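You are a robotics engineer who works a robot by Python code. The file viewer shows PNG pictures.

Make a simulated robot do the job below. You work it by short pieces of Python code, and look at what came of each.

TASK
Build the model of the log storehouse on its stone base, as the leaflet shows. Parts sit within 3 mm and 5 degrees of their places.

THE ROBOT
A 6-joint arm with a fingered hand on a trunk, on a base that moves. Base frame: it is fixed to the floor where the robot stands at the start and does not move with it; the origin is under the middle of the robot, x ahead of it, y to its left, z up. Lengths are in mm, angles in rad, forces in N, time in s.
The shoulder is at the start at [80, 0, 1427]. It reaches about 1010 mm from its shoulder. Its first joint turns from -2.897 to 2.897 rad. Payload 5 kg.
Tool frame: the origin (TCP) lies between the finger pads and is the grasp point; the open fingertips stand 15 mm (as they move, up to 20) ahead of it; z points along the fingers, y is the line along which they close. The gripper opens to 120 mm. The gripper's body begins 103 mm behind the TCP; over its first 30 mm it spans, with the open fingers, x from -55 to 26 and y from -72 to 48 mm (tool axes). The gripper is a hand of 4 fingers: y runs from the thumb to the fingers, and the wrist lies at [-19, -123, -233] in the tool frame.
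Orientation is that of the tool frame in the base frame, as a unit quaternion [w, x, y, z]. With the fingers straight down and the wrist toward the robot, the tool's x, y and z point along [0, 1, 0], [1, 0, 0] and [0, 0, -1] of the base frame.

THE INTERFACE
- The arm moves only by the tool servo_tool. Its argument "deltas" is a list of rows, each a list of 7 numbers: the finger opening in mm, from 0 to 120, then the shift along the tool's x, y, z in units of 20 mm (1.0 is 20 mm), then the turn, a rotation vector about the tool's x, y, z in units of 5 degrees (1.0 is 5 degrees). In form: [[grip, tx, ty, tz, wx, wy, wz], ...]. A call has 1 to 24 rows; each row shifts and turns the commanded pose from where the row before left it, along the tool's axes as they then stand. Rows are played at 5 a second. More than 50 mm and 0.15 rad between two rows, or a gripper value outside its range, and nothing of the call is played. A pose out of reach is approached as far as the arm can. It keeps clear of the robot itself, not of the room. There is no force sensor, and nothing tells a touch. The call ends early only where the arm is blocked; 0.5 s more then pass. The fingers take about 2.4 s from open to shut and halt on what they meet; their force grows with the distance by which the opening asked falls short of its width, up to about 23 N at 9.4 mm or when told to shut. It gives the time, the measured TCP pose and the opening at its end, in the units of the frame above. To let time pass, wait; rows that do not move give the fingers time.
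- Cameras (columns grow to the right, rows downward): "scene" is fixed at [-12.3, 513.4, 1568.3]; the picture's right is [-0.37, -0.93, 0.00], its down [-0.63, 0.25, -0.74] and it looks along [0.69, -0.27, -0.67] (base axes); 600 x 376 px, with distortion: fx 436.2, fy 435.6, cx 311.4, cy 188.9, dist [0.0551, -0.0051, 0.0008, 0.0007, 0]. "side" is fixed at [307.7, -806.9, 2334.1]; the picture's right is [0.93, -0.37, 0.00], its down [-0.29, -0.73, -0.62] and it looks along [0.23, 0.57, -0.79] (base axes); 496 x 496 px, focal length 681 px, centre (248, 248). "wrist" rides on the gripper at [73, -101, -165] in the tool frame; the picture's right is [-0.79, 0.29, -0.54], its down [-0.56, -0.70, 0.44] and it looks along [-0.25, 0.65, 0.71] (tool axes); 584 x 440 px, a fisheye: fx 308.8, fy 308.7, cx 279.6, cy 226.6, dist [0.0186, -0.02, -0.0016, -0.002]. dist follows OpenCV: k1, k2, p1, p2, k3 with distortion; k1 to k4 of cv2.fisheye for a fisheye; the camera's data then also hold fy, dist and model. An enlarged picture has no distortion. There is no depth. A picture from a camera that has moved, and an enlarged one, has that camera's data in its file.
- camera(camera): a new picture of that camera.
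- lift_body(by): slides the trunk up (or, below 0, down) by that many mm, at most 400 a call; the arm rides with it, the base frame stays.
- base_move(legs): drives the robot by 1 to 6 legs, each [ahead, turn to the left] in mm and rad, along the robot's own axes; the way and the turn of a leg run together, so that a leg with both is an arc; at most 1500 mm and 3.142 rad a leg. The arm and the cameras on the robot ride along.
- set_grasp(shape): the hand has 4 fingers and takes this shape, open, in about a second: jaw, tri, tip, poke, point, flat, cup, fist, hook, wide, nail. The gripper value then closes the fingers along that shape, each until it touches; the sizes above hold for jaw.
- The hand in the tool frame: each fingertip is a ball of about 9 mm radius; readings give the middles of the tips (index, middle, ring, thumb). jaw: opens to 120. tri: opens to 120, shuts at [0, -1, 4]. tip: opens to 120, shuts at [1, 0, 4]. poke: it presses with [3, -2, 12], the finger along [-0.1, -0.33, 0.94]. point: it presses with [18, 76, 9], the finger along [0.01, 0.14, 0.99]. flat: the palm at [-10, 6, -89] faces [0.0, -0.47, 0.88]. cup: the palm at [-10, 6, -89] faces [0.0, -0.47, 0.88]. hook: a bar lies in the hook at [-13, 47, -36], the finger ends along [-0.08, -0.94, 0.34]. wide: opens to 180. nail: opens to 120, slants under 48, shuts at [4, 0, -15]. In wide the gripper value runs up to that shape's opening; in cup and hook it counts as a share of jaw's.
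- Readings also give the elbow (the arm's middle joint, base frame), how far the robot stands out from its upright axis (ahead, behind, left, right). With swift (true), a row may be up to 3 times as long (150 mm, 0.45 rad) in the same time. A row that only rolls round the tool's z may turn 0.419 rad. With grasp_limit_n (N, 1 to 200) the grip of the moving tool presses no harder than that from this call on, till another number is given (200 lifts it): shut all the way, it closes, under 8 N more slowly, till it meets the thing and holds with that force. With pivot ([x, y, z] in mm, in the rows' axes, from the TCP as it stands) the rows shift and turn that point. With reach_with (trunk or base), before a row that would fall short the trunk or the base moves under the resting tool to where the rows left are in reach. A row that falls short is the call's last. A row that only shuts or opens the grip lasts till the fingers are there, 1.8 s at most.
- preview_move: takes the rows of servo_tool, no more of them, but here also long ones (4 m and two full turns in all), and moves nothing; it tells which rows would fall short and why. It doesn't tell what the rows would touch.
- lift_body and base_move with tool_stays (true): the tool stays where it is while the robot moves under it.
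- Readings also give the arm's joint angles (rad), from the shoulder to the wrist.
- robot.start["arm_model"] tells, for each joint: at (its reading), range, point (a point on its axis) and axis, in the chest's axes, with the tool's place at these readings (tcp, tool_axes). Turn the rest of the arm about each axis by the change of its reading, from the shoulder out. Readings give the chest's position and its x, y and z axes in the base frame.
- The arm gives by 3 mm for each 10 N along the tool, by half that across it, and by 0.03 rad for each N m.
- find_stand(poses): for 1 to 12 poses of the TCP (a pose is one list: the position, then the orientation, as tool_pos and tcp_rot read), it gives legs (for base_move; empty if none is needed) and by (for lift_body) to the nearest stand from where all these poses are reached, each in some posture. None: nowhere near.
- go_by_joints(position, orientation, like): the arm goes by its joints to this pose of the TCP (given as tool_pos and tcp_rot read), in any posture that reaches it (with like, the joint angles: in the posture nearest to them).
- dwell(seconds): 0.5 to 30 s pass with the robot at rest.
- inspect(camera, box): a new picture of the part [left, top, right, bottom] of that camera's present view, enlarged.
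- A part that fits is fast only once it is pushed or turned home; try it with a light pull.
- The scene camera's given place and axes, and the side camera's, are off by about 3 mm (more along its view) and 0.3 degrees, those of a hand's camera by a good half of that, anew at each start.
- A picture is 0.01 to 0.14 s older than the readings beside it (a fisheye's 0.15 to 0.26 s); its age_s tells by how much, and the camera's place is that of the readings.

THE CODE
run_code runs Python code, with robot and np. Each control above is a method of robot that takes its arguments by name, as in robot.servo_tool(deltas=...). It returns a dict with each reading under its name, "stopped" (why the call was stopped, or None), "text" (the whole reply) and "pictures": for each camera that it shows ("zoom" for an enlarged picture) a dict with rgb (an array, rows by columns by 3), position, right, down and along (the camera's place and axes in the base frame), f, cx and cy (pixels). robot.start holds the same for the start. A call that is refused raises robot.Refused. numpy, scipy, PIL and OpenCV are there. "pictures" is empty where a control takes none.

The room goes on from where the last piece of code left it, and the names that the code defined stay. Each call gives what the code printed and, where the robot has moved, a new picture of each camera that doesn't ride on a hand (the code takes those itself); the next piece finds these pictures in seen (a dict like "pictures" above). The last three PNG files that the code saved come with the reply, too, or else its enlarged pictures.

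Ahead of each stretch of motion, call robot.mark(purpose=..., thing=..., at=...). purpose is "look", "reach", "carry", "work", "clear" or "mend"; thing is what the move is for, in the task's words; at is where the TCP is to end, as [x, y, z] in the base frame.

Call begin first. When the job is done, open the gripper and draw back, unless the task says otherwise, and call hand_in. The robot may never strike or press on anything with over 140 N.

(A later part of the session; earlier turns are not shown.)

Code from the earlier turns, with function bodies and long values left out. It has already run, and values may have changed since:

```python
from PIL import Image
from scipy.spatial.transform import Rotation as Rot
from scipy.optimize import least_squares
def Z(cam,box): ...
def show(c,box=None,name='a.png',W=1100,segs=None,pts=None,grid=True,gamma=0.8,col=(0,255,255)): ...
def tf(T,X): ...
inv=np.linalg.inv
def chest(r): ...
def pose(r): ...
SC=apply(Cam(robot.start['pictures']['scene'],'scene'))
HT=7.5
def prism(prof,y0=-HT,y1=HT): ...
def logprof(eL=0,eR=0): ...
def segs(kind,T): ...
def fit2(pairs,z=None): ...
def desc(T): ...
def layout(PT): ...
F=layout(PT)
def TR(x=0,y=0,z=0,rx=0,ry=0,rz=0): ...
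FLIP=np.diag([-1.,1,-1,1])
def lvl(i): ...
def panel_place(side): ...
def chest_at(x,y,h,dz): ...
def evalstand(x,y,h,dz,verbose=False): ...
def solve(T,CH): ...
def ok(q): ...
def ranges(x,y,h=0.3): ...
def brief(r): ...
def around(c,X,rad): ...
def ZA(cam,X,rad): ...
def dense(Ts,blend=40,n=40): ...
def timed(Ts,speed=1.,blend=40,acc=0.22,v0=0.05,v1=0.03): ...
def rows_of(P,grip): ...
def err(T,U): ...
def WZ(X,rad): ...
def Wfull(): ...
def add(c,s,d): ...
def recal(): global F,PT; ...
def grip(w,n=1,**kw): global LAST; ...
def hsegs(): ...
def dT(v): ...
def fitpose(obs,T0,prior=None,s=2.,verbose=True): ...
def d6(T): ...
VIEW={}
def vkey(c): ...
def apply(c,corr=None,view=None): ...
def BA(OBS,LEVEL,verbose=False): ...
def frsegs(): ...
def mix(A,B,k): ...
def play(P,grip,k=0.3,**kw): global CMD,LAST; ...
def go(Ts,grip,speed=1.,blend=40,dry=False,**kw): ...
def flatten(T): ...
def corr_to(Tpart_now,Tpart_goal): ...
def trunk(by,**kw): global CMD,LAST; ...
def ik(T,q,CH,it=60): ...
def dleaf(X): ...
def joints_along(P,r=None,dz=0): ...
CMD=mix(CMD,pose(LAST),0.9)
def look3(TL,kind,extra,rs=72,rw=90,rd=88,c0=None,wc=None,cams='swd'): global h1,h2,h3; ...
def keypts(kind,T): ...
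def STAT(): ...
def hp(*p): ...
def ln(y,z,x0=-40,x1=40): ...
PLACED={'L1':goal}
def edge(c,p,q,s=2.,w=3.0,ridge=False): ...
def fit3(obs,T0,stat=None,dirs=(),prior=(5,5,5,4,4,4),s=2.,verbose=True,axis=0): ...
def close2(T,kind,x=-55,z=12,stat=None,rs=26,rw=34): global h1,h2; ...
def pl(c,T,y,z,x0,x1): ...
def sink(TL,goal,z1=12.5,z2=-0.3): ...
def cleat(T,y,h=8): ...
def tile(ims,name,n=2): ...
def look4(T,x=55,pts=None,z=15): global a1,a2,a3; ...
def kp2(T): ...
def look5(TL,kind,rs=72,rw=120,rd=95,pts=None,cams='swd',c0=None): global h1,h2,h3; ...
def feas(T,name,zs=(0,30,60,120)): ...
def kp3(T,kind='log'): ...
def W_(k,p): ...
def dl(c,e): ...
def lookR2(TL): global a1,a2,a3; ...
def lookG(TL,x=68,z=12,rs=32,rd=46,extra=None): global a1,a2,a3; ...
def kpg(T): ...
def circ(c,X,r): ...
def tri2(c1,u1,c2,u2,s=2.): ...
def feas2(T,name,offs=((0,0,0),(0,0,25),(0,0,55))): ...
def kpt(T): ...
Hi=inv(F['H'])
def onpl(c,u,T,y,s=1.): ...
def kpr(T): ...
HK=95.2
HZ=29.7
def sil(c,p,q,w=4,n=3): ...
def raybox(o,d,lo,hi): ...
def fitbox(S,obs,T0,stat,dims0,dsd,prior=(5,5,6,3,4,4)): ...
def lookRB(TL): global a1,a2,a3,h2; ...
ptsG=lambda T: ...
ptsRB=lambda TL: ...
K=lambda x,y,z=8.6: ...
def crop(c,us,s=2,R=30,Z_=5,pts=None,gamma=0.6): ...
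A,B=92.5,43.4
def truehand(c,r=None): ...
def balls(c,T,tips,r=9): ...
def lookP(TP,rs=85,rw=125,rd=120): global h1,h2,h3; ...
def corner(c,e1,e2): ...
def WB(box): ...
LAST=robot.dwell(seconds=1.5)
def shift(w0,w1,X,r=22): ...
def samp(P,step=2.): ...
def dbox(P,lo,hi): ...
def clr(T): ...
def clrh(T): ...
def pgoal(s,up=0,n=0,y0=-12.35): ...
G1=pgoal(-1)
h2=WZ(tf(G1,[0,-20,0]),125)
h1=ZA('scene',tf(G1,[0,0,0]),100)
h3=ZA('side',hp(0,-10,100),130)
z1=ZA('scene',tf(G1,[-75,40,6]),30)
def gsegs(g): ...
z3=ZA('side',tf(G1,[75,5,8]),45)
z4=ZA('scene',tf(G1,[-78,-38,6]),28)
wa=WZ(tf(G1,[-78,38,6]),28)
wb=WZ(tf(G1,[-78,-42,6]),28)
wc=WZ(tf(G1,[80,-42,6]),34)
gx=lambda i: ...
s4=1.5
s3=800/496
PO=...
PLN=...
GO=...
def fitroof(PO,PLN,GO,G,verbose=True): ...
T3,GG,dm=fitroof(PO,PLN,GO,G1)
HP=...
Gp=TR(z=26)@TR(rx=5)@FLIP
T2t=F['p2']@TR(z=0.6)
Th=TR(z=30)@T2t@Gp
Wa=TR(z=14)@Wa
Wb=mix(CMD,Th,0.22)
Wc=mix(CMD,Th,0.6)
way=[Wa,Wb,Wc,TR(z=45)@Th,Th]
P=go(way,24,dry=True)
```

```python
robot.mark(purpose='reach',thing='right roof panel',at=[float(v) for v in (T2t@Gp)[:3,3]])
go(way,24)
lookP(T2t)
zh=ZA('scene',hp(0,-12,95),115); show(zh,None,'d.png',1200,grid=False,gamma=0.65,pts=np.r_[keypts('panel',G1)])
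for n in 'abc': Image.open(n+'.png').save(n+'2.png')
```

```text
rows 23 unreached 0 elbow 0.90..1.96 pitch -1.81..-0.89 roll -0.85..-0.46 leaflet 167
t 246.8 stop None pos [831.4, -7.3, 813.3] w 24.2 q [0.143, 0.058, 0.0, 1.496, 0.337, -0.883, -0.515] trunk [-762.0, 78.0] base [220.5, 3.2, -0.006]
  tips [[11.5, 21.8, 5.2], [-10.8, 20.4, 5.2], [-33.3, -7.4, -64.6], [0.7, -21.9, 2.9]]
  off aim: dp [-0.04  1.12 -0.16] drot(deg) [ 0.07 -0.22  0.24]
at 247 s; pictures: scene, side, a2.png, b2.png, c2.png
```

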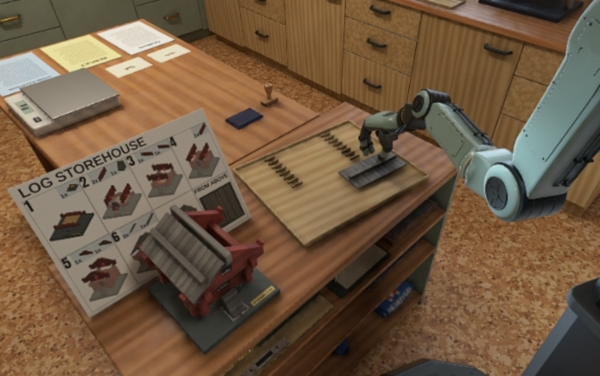

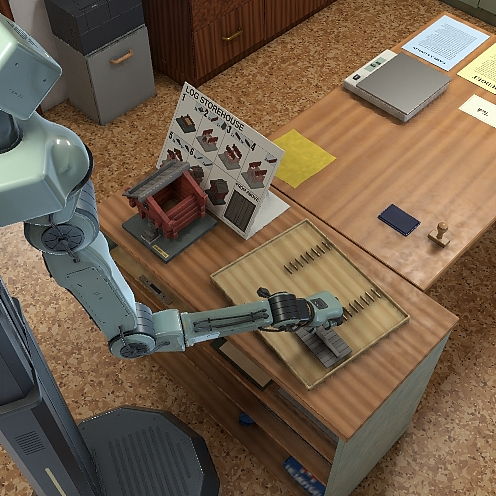

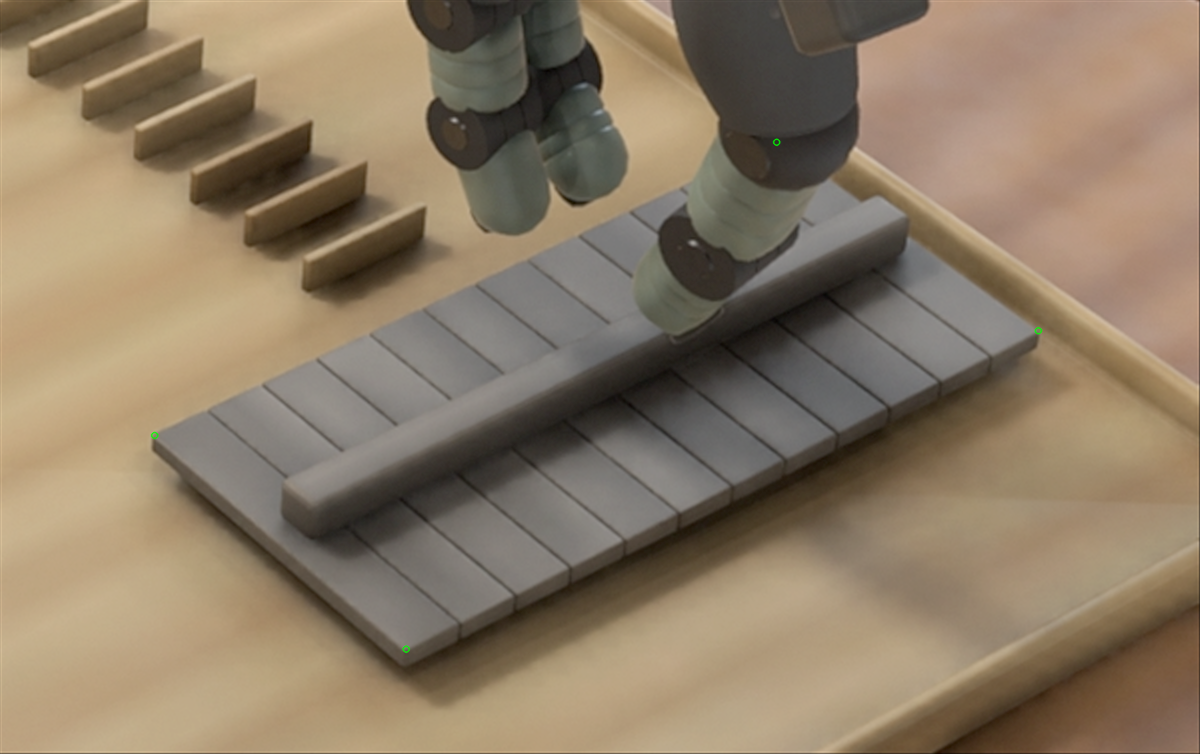

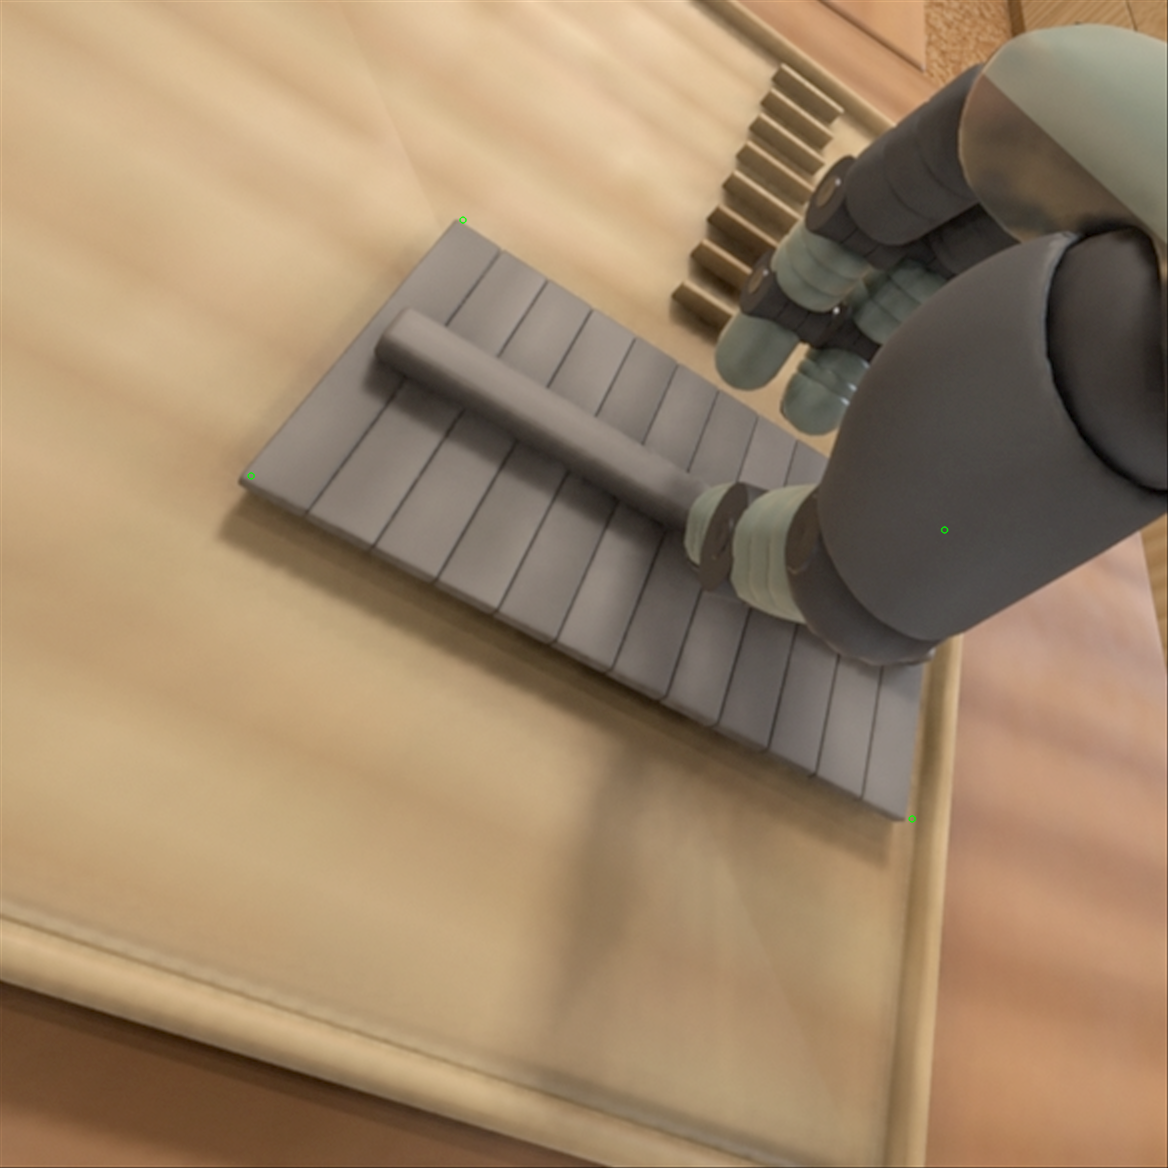

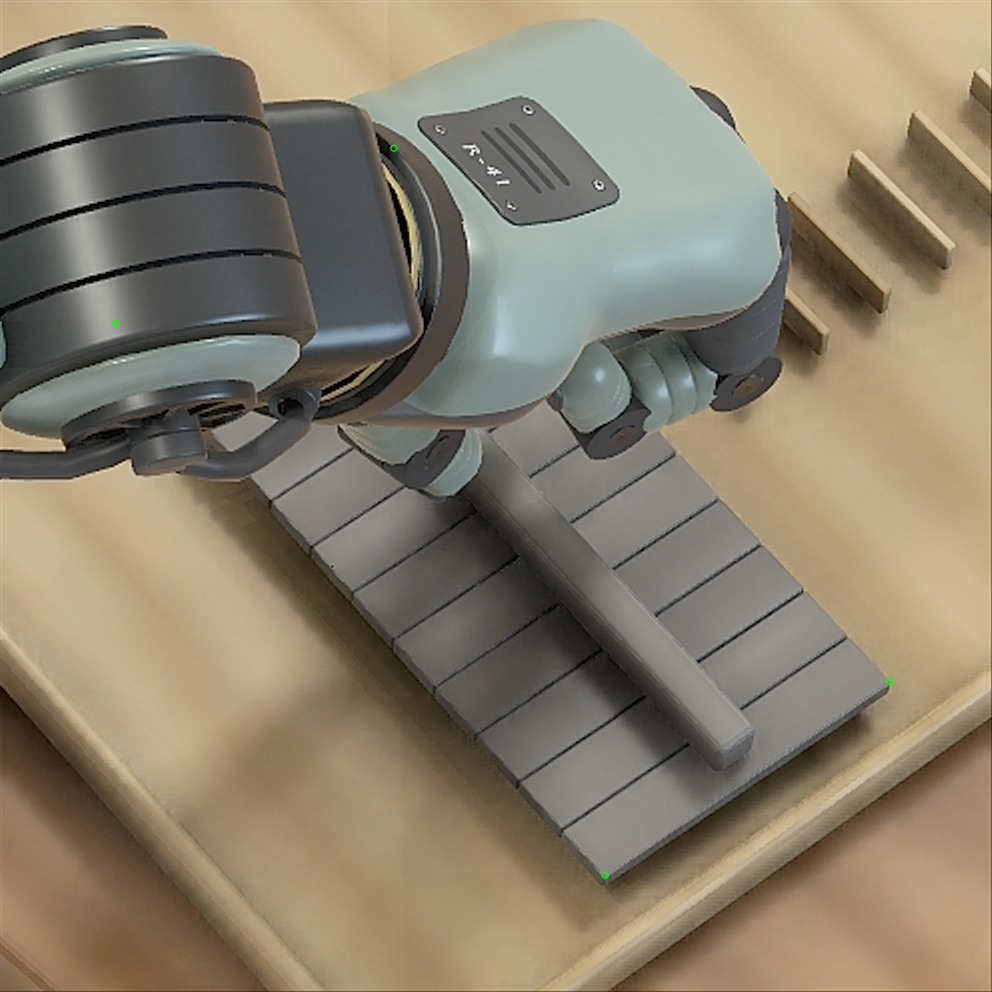

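```python
r1=crop(h2,[(457,220),(240,480),(905,820),(400,335)]); r2=crop(h1,[(154,435),(406,649),(1038,330),(880,205)]); r3=crop(h3,[(604,875),(889,682),(735,745),(735,745)])
Image.fromarray(np.vstack([r1,r2,r3])).save('a.png')
z1=ZA('scene',tf(pose(LAST),[0,0,5]),33); show(z1,None,'b.png',1200,grid=False,gamma=0.5)
show(zh,None,'c.png',1200,grid=False,gamma=0.65,pts=np.r_[keypts('panel',G1)])
```

```text
at 247 s; pictures: a.png, b.png, c.png
```

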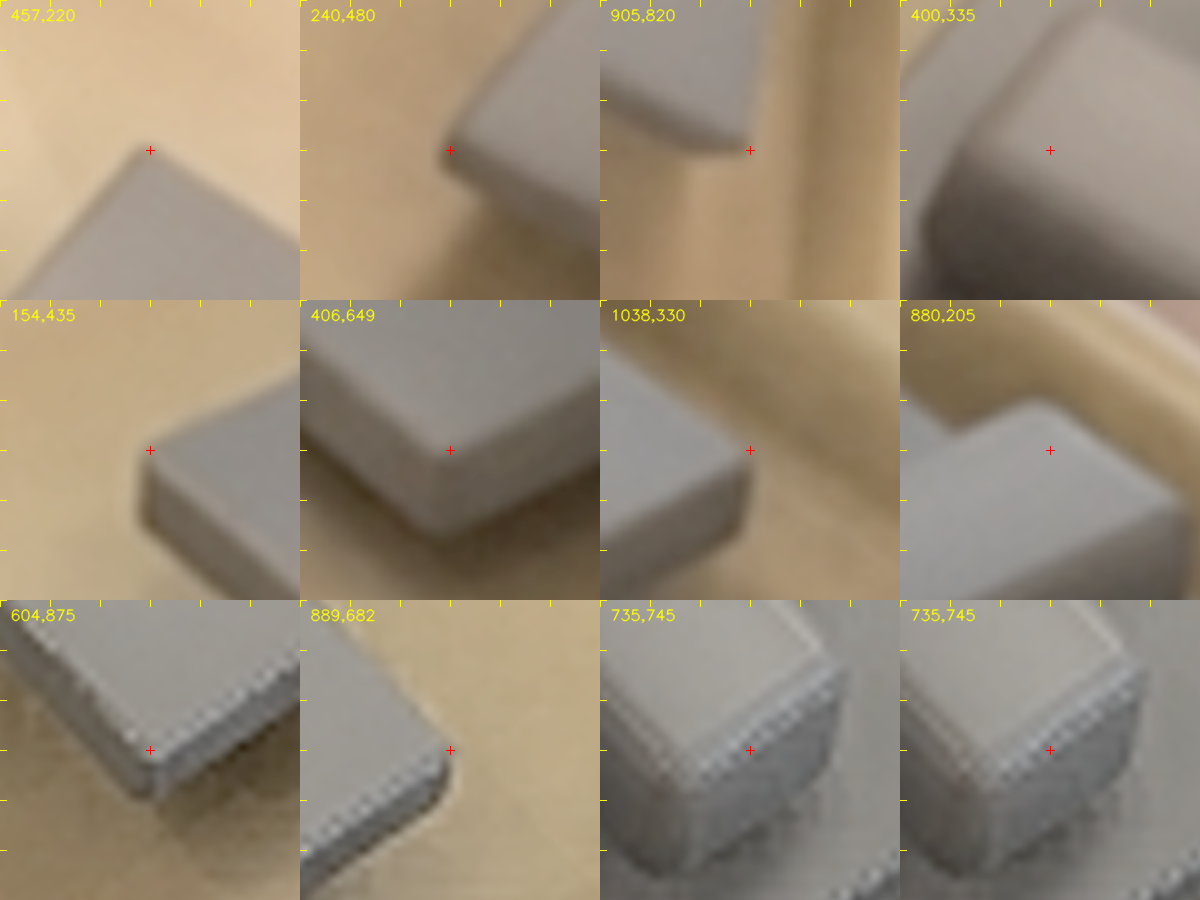

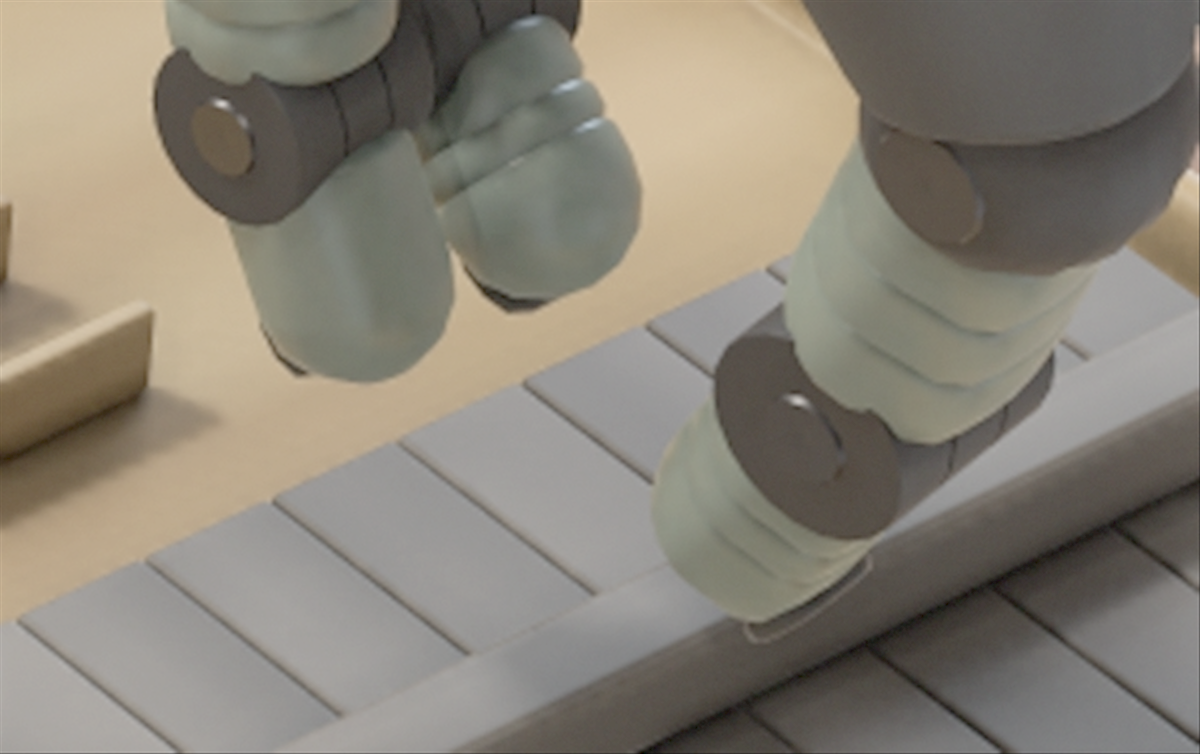

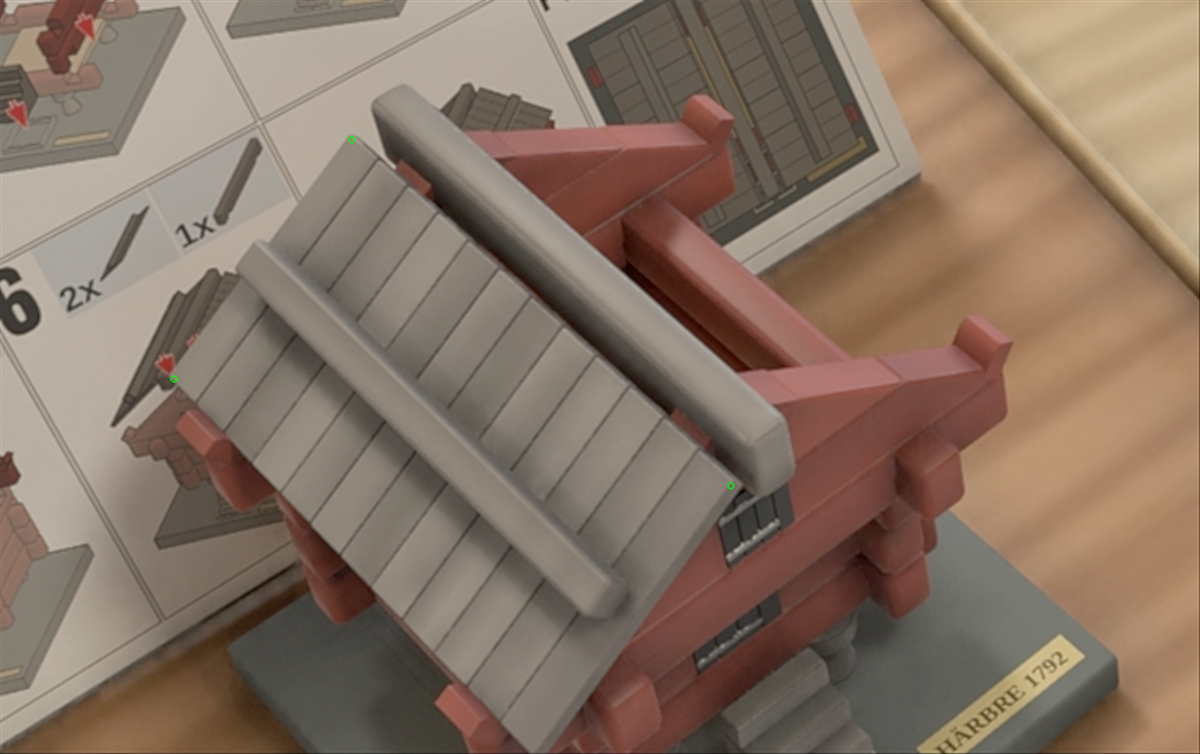

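```python
obs=[(h2,[(K(-A,B),(455.7,218)),(K(-A,-B),(238.7,479.5)),(K(A,-B),(905,819.3))]),
     (h1,[(K(-A,B),(151.7,436.3)),(K(-A,-B),(404.3,652.5)),(K(A,-B),(1039,332))]),
     (h3,[(K(A,-B),(604.3,878)),(K(A,B),(889.7,682.7))])]
T1=fit3(obs,T2t,prior=(3,3,2,.5,.5,2)); print(d6(inv(T2t)@T1))
print('hand in panel frame (vision)',d6(inv(T1)@truehand(h2))); print('(reading)',d6(inv(T1)@pose(LAST))); print('(cmd)',d6(inv(T1)@CMD))
z3=ZA('side',tf(pose(LAST),[0,0,5]),45); show(z3,None,'c.png',992,grid=False,gamma=0.5)
tips=np.array([[11,21.2,5.1],[-11.7,20.7,5.3],[0.3,-21.9,3.0]])
show(z1,None,'b.png',1200,grid=False,gamma=0.5,segs=balls(z1,truehand(h2),tips))
```

```text
res [0.27 0.33 0.09 0.54 0.06 0.3  0.21 0.09] 
 sd [0.22 0.22 0.26 0.25 0.18 0.13] view [ 1.64 -1.3  -0.37 -0.21  0.14 -0.27]
xyz [ 0.24  0.24 -0.76] rxyz [ 0.41 -0.2  -0.13]
hand in panel frame (vision) xyz [ 0.5   1.68 56.21] rxyz [ 175.37   -0.04 -179.9 ]
(reading) xyz [-1.15  0.4  56.6 ] rxyz [ 175.18   -0.22 -179.63]
(cmd) xyz [-0.38  0.24 56.71] rxyz [ 175.34   -0.2  -179.8 ]
at 247 s; pictures: c.png, b.png
```

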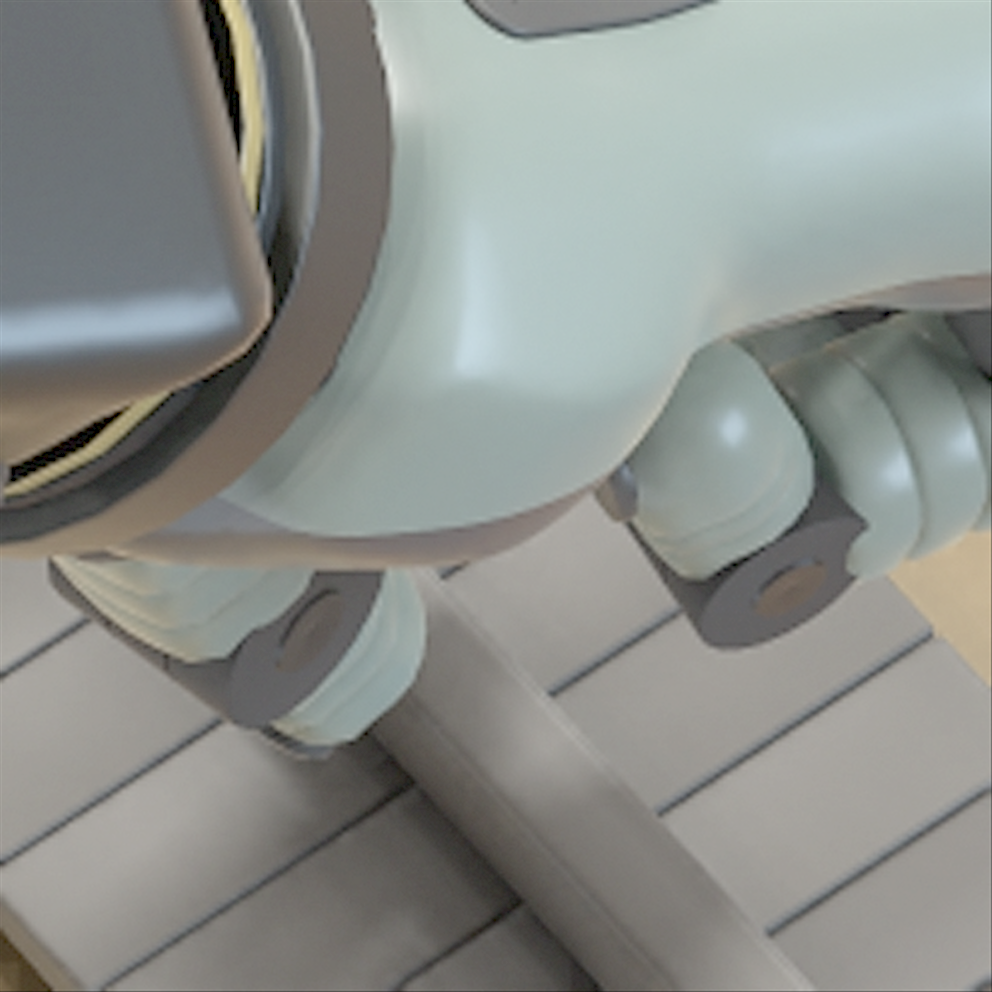

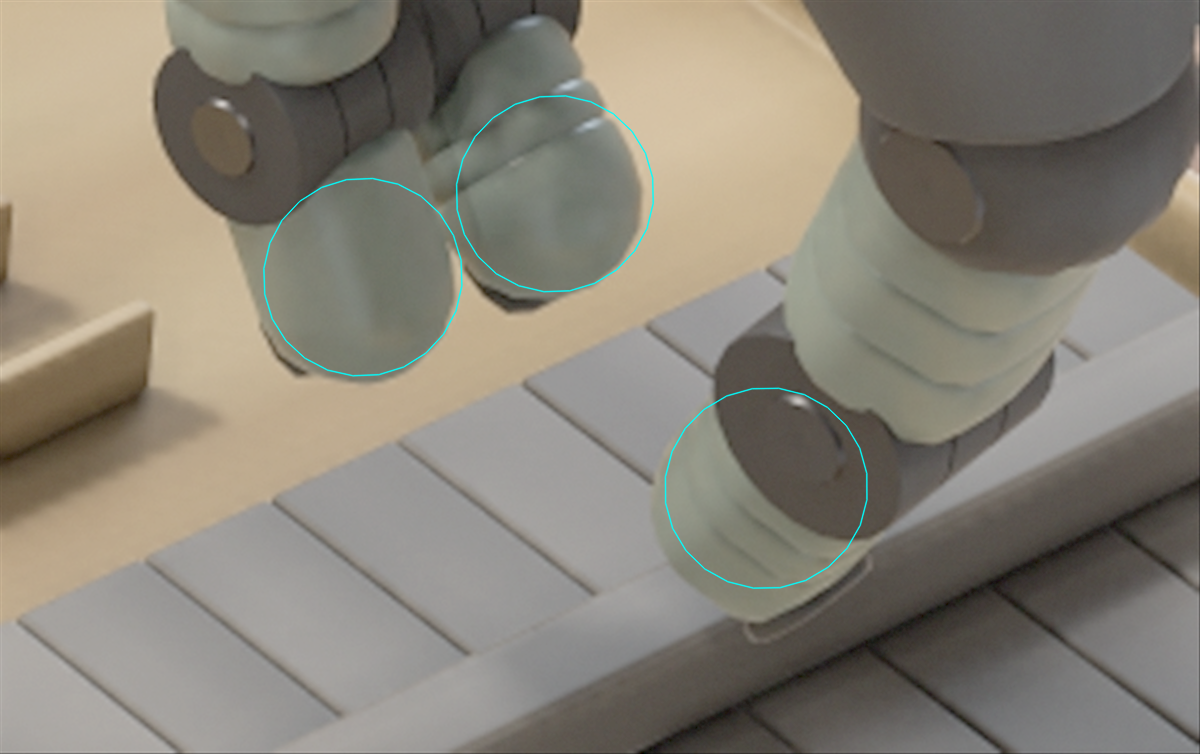

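```python
F['p2']=T1
Gp=TR(y=-1.7,z=24.6)@TR(rx=6)@FLIP
Tg=CMD@inv(truehand(h2))@(T1@Gp)
print(d6(inv(T1)@Tg))
go([TR(z=16)@Tg,Tg],24,speed=0.45,blend=10,k=0)
print('(reading)',d6(inv(T1)@pose(LAST)))
grip(0,grasp_limit_n=4)
print('(reading)',d6(inv(T1)@pose(LAST)))
z1=ZA('scene',tf(pose(LAST),[0,0,8]),30); show(z1,None,'a.png',1200,grid=False,gamma=0.45)
z3=ZA('side',tf(pose(LAST),[0,0,8]),42); show(z3,None,'c.png',992,grid=False,gamma=0.45)
h2=WZ(T1[:3,3],125); show(h2,None,'b.png',1168,grid=False,pts=keypts('panel',T1),gamma=0.7)
```

```text
xyz [-0.96 -3.14 25.09] rxyz [ 173.98   -0.16 -179.9 ]
rows 4 unreached 0 elbow 1.37..1.47 pitch -0.88..-0.77 roll -0.57..-0.51 leaflet 362
t 247.9 stop None pos [828.6, -9.2, 784.6] w 24.4 q [0.147, 0.052, 0.0, 1.408, 0.372, -0.778, -0.559] trunk [-762.0, 78.0] base [220.5, 3.2, -0.006]
  tips [[11.5, 21.8, 5.2], [-10.8, 20.4, 5.2], [-33.3, -7.4, -64.6], [0.7, -21.9, 2.9]]
  off aim: dp [ 0.34 -0.84  2.83] drot(deg) [-0.06  0.06 -0.38]
(reading) xyz [-0.05 -2.98 27.92] rxyz [174.06  -0.11 179.72]
t 249.0 stop None pos [828.9, -9.4, 784.2] w 8.9 q [0.147, 0.052, 0.0, 1.408, 0.372, -0.777, -0.56] trunk [-762.0, 78.0] base [220.5, 3.2, -0.006]
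  tips [[11.7, 16.6, 5.0], [-11.0, 16.7, 4.5], [-33.3, -7.4, -64.6], [-0.3, -13.1, 3.5]]
(reading) xyz [ 0.21 -2.73 27.51] rxyz [174.15  -0.04 179.72]
at 249 s; pictures: scene, side, a.png, c.png, b.png
```

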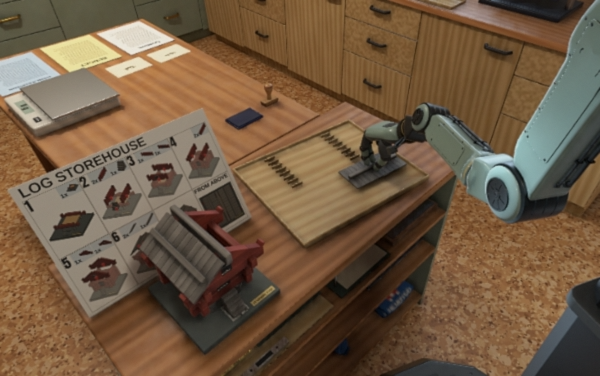

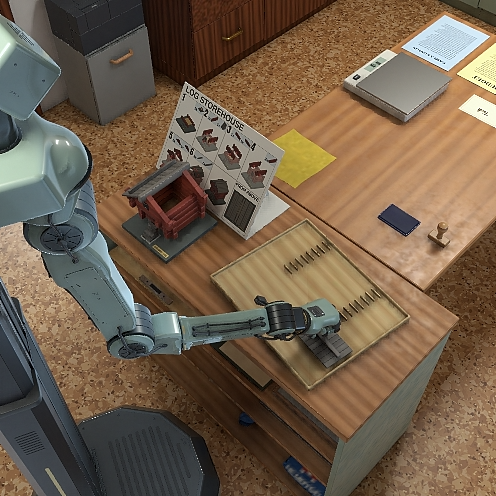

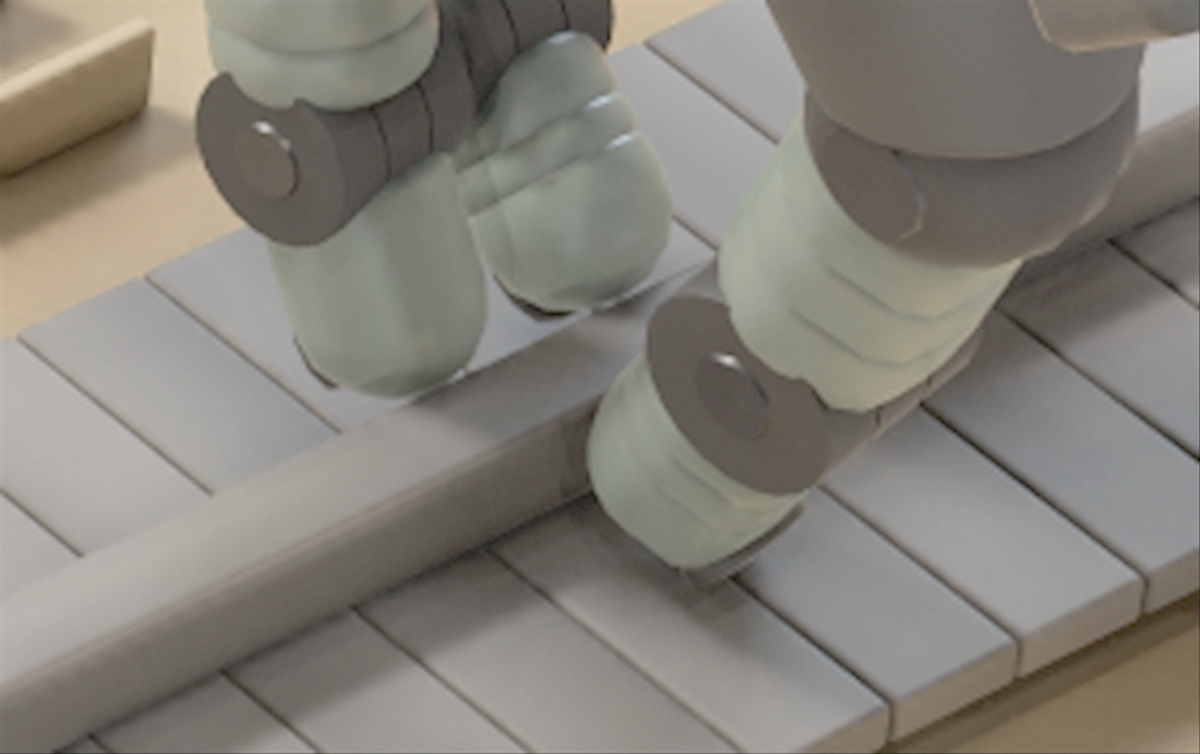

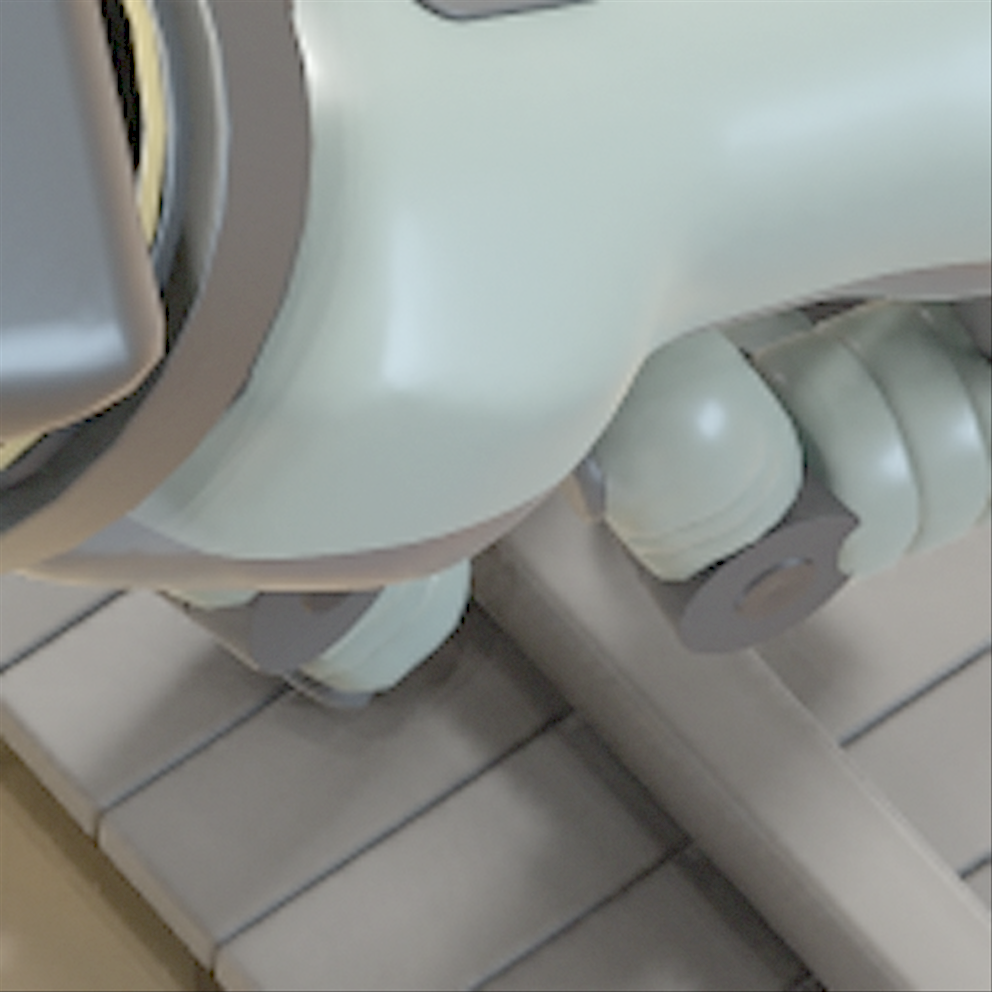

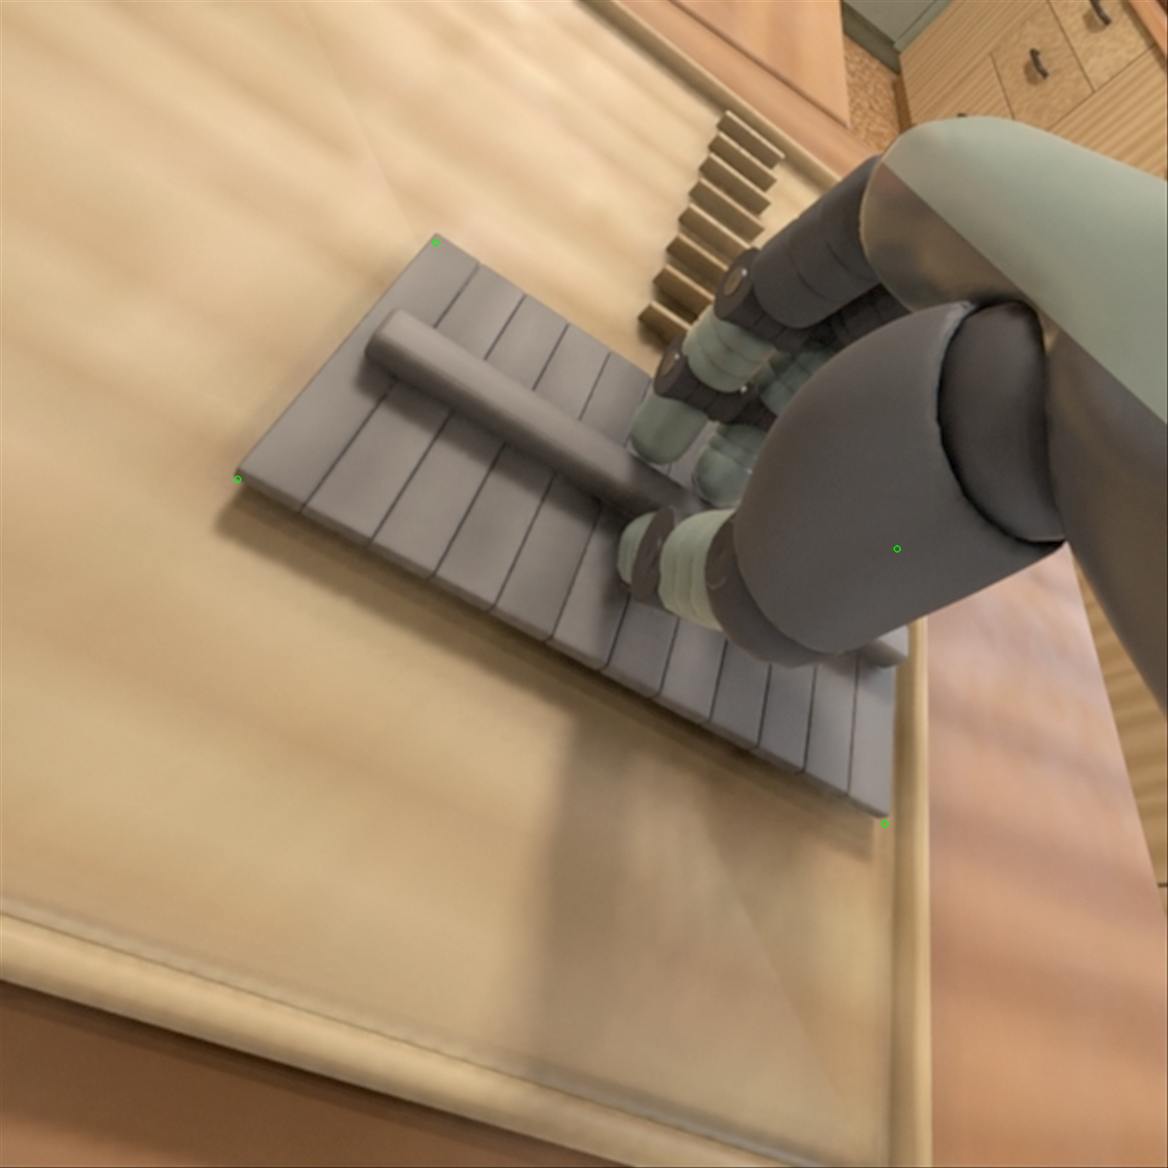

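```python
def wcorners(c,guess):
    # refine three top corners by intersecting fitted edges
    return guess
def thumbnail(z1,z3,us,T):
    for u1,u2 in us:
        X,e=tri2(z1,u1,z3,u2); print('nail',tf(inv(T),X),round(e,2))
thumbnail(z1,z3,[((700,590),(283,680)),((803,515),(362,708))],T1)
r0=crop(h2,[(437,235),(237,471),(888,815)]); hb=h2; z1b=z1
bx1=np.array(around(apply(SC),tf(T1,[0,0,22]),28)); m=(bx1[0]+bx1[2])/2; k=(bx1[3]-bx1[1])*600/377/2; bx1[0],bx1[2]=m-k,m+k
s0=apply(Z('scene',bx1)); Rb=pose(LAST)
Tg=TR(z=-5)@CMD
play([CMD,mix(CMD,Tg,0.5),Tg,Tg,Tg],0,k=0)
print('(reading)',d6(inv(T1)@pose(LAST)))
s1=apply(Z('scene',bx1))
h2=WZ(T1[:3,3],125); show(h2,None,'b.png',1168,grid=False,pts=keypts('panel',T1),gamma=0.7)
Image.fromarray(np.vstack([show(s0,None,None,1000,grid=False,gamma=0.45),show(s1,None,None,1000,grid=False,gamma=0.45)])).save('a.png')
r1=crop(h2,[(437,235),(237,471),(888,815)]); Image.fromarray(np.vstack([r0,r1])).save('c.png')
```

```text
nail [ -2.12 -21.22   7.49] 2.18
nail [  7.33 -21.98  13.9 ] 1.1
t 250.0 stop None pos [829.3, -10.4, 783.5] w 7.7 q [0.148, 0.052, 0.0, 1.403, 0.377, -0.771, -0.564] trunk [-762.0, 78.0] base [220.5, 3.2, -0.006]
  tips [[10.7, 16.3, 4.8], [-10.7, 15.6, 5.1], [-33.8, -7.9, -72.0], [0.3, -10.6, 3.9]]
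  off aim: dp [ 1.04 -2.04  6.73] drot(deg) [-0.2  -0.12 -0.39]
(reading) xyz [ 1.28 -2.58 26.81] rxyz [173.91   0.07 179.71]
at 250 s; pictures: scene, side, b.png, a.png, c.png
```

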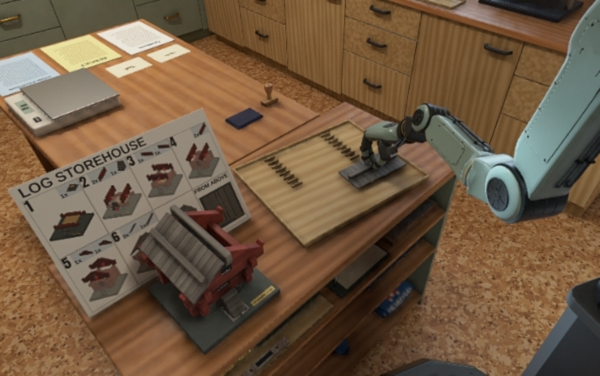

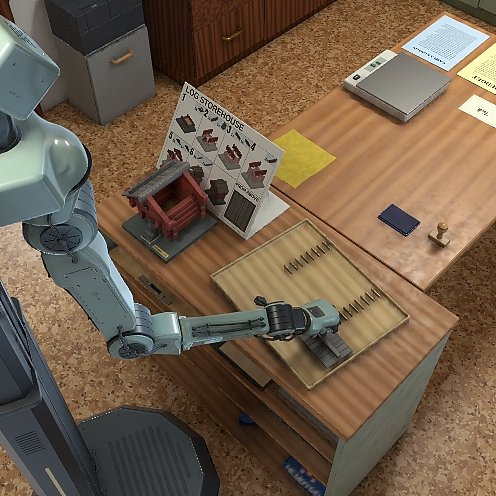

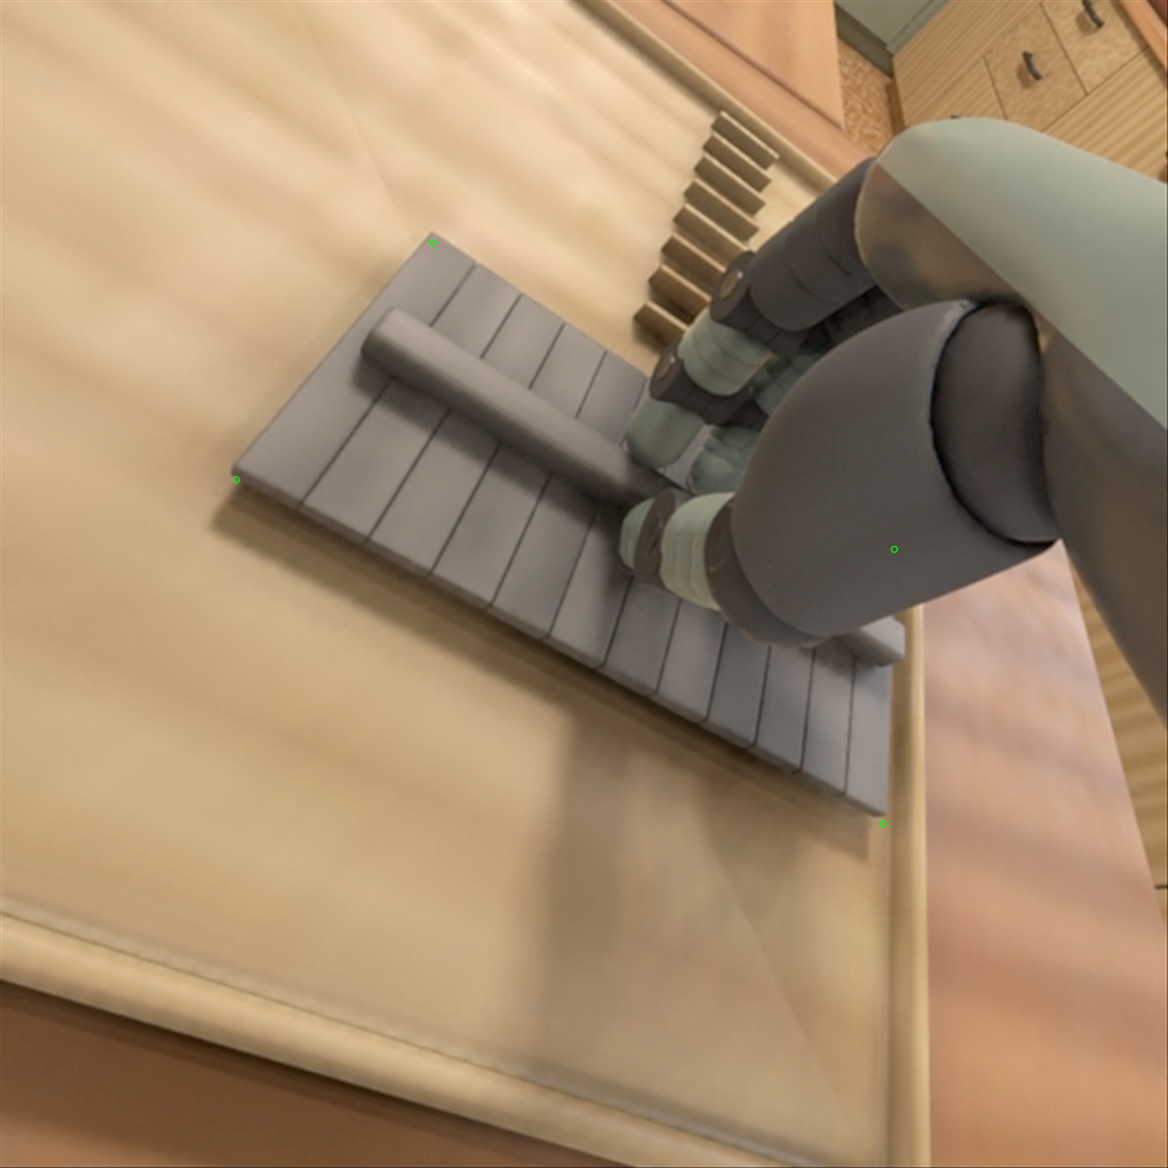

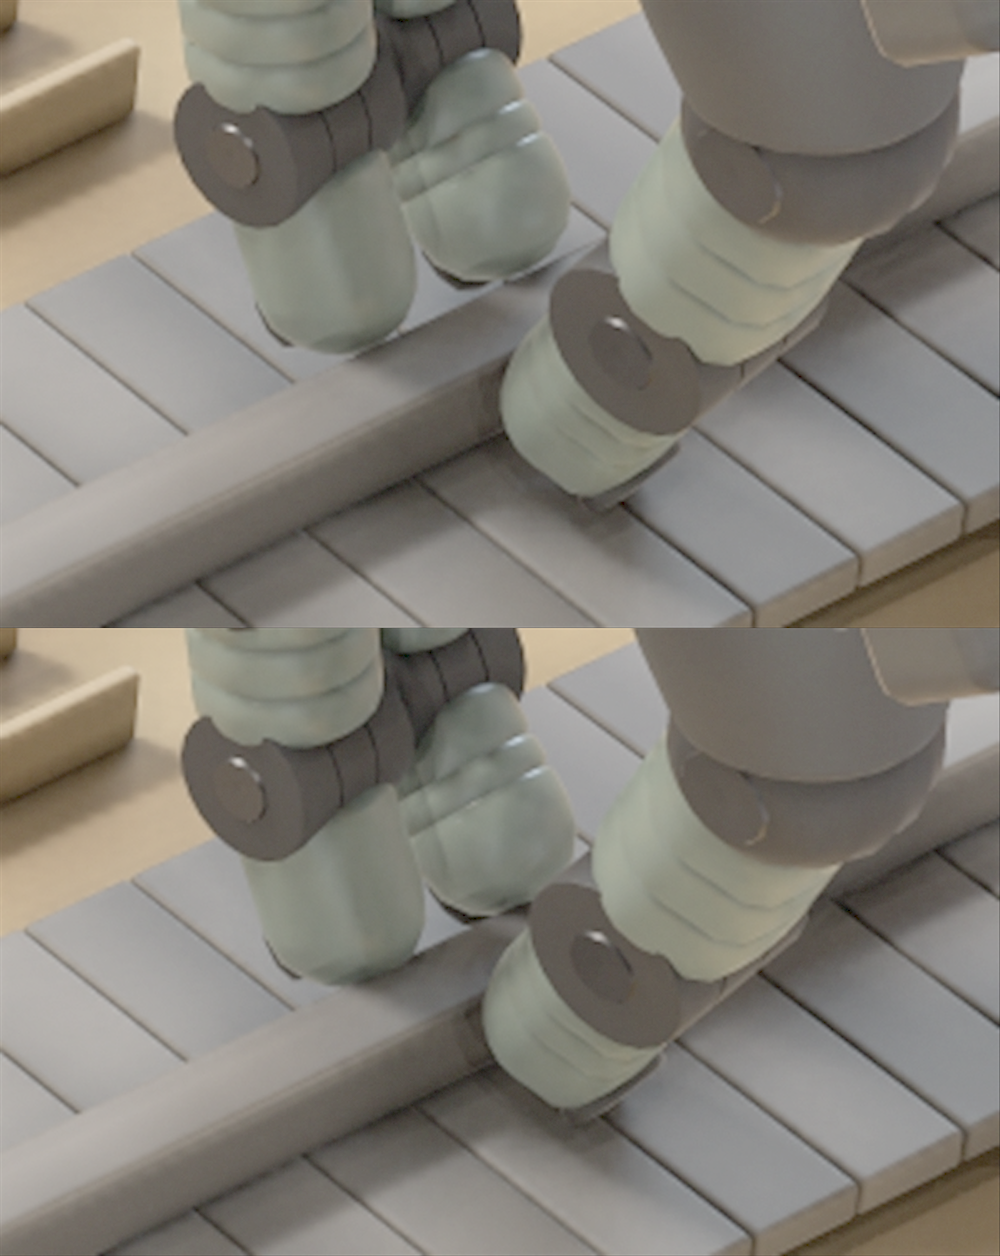

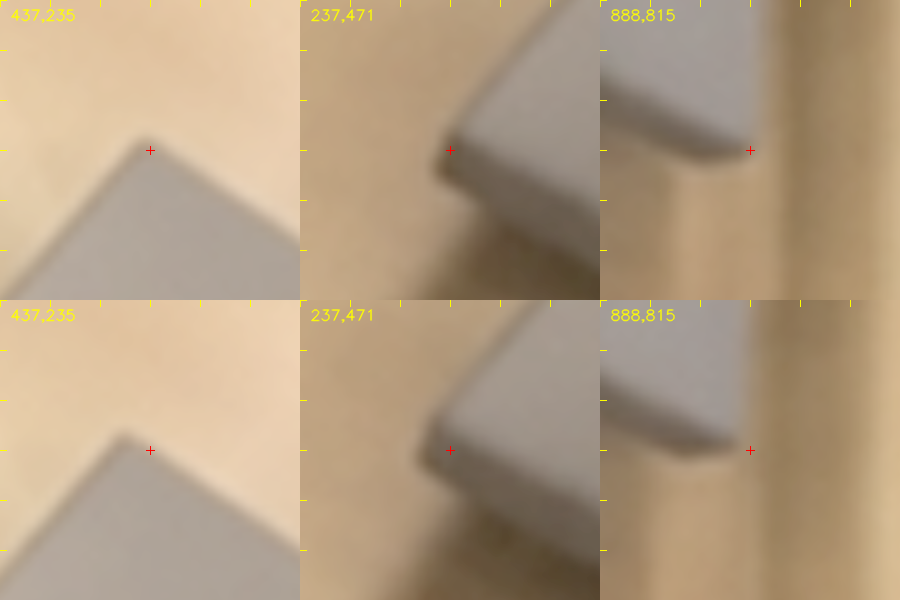

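```python
for c,us,r in ((hb,[(436,231.7),(236.3,468),(889,815)],None),(h2,[(431.5,230.7),(233,466),(885.7,813.5)],None)):
    st=[(c,[(tf(T1,K(-A,B)),us[0]),(tf(T1,K(-A,-B)),us[1]),(tf(T1,K(A,-B)),us[2])])]
    fit3([],T1,stat=st)
    if c is h2: print('hand in panel frame (vision)',d6(inv(T1)@truehand(h2)))
tips=np.array([[10.9,16.1,4.9],[-10.8,15.8,5.0],[0.1,-10.7,3.7]]); print(tf(inv(T1)@truehand(h2),tips))
show(s1,None,'a.png',1200,grid=False,gamma=0.45,segs=balls(s1,truehand(h2),tips)+list(segs('panel',T1)))
wz=WZ(tf(T1,[-5,0,15]),30); show(wz,None,'b.png',1168,grid=False,gamma=0.5,segs=balls(wz,truehand(h2),tips)+list(segs('panel',T1)))
print(tf(inv(T1),s1.C))
```

```text
res [0.12 0.12 0.09] 
 sd [5. 5. 5. 4. 4. 4.] view [-0.68 -1.46 -2.78 -0.02  0.08 -0.14]
res [0.06 0.06 0.09] 
 sd [5. 5. 5. 4. 4. 4.] view [-0.73 -2.14 -2.72  0.02  0.03 -0.14]
hand in panel frame (vision) xyz [ 3.18 -3.81 24.1 ] rxyz [173.94   0.04 179.57]
[[ -7.6   12.8   20.92]
 [ 14.1   12.35  20.8 ]
 [  3.   -14.06  19.29]]
[-703.55 -696.24  820.62]
at 250 s; pictures: a.png, b.png
```

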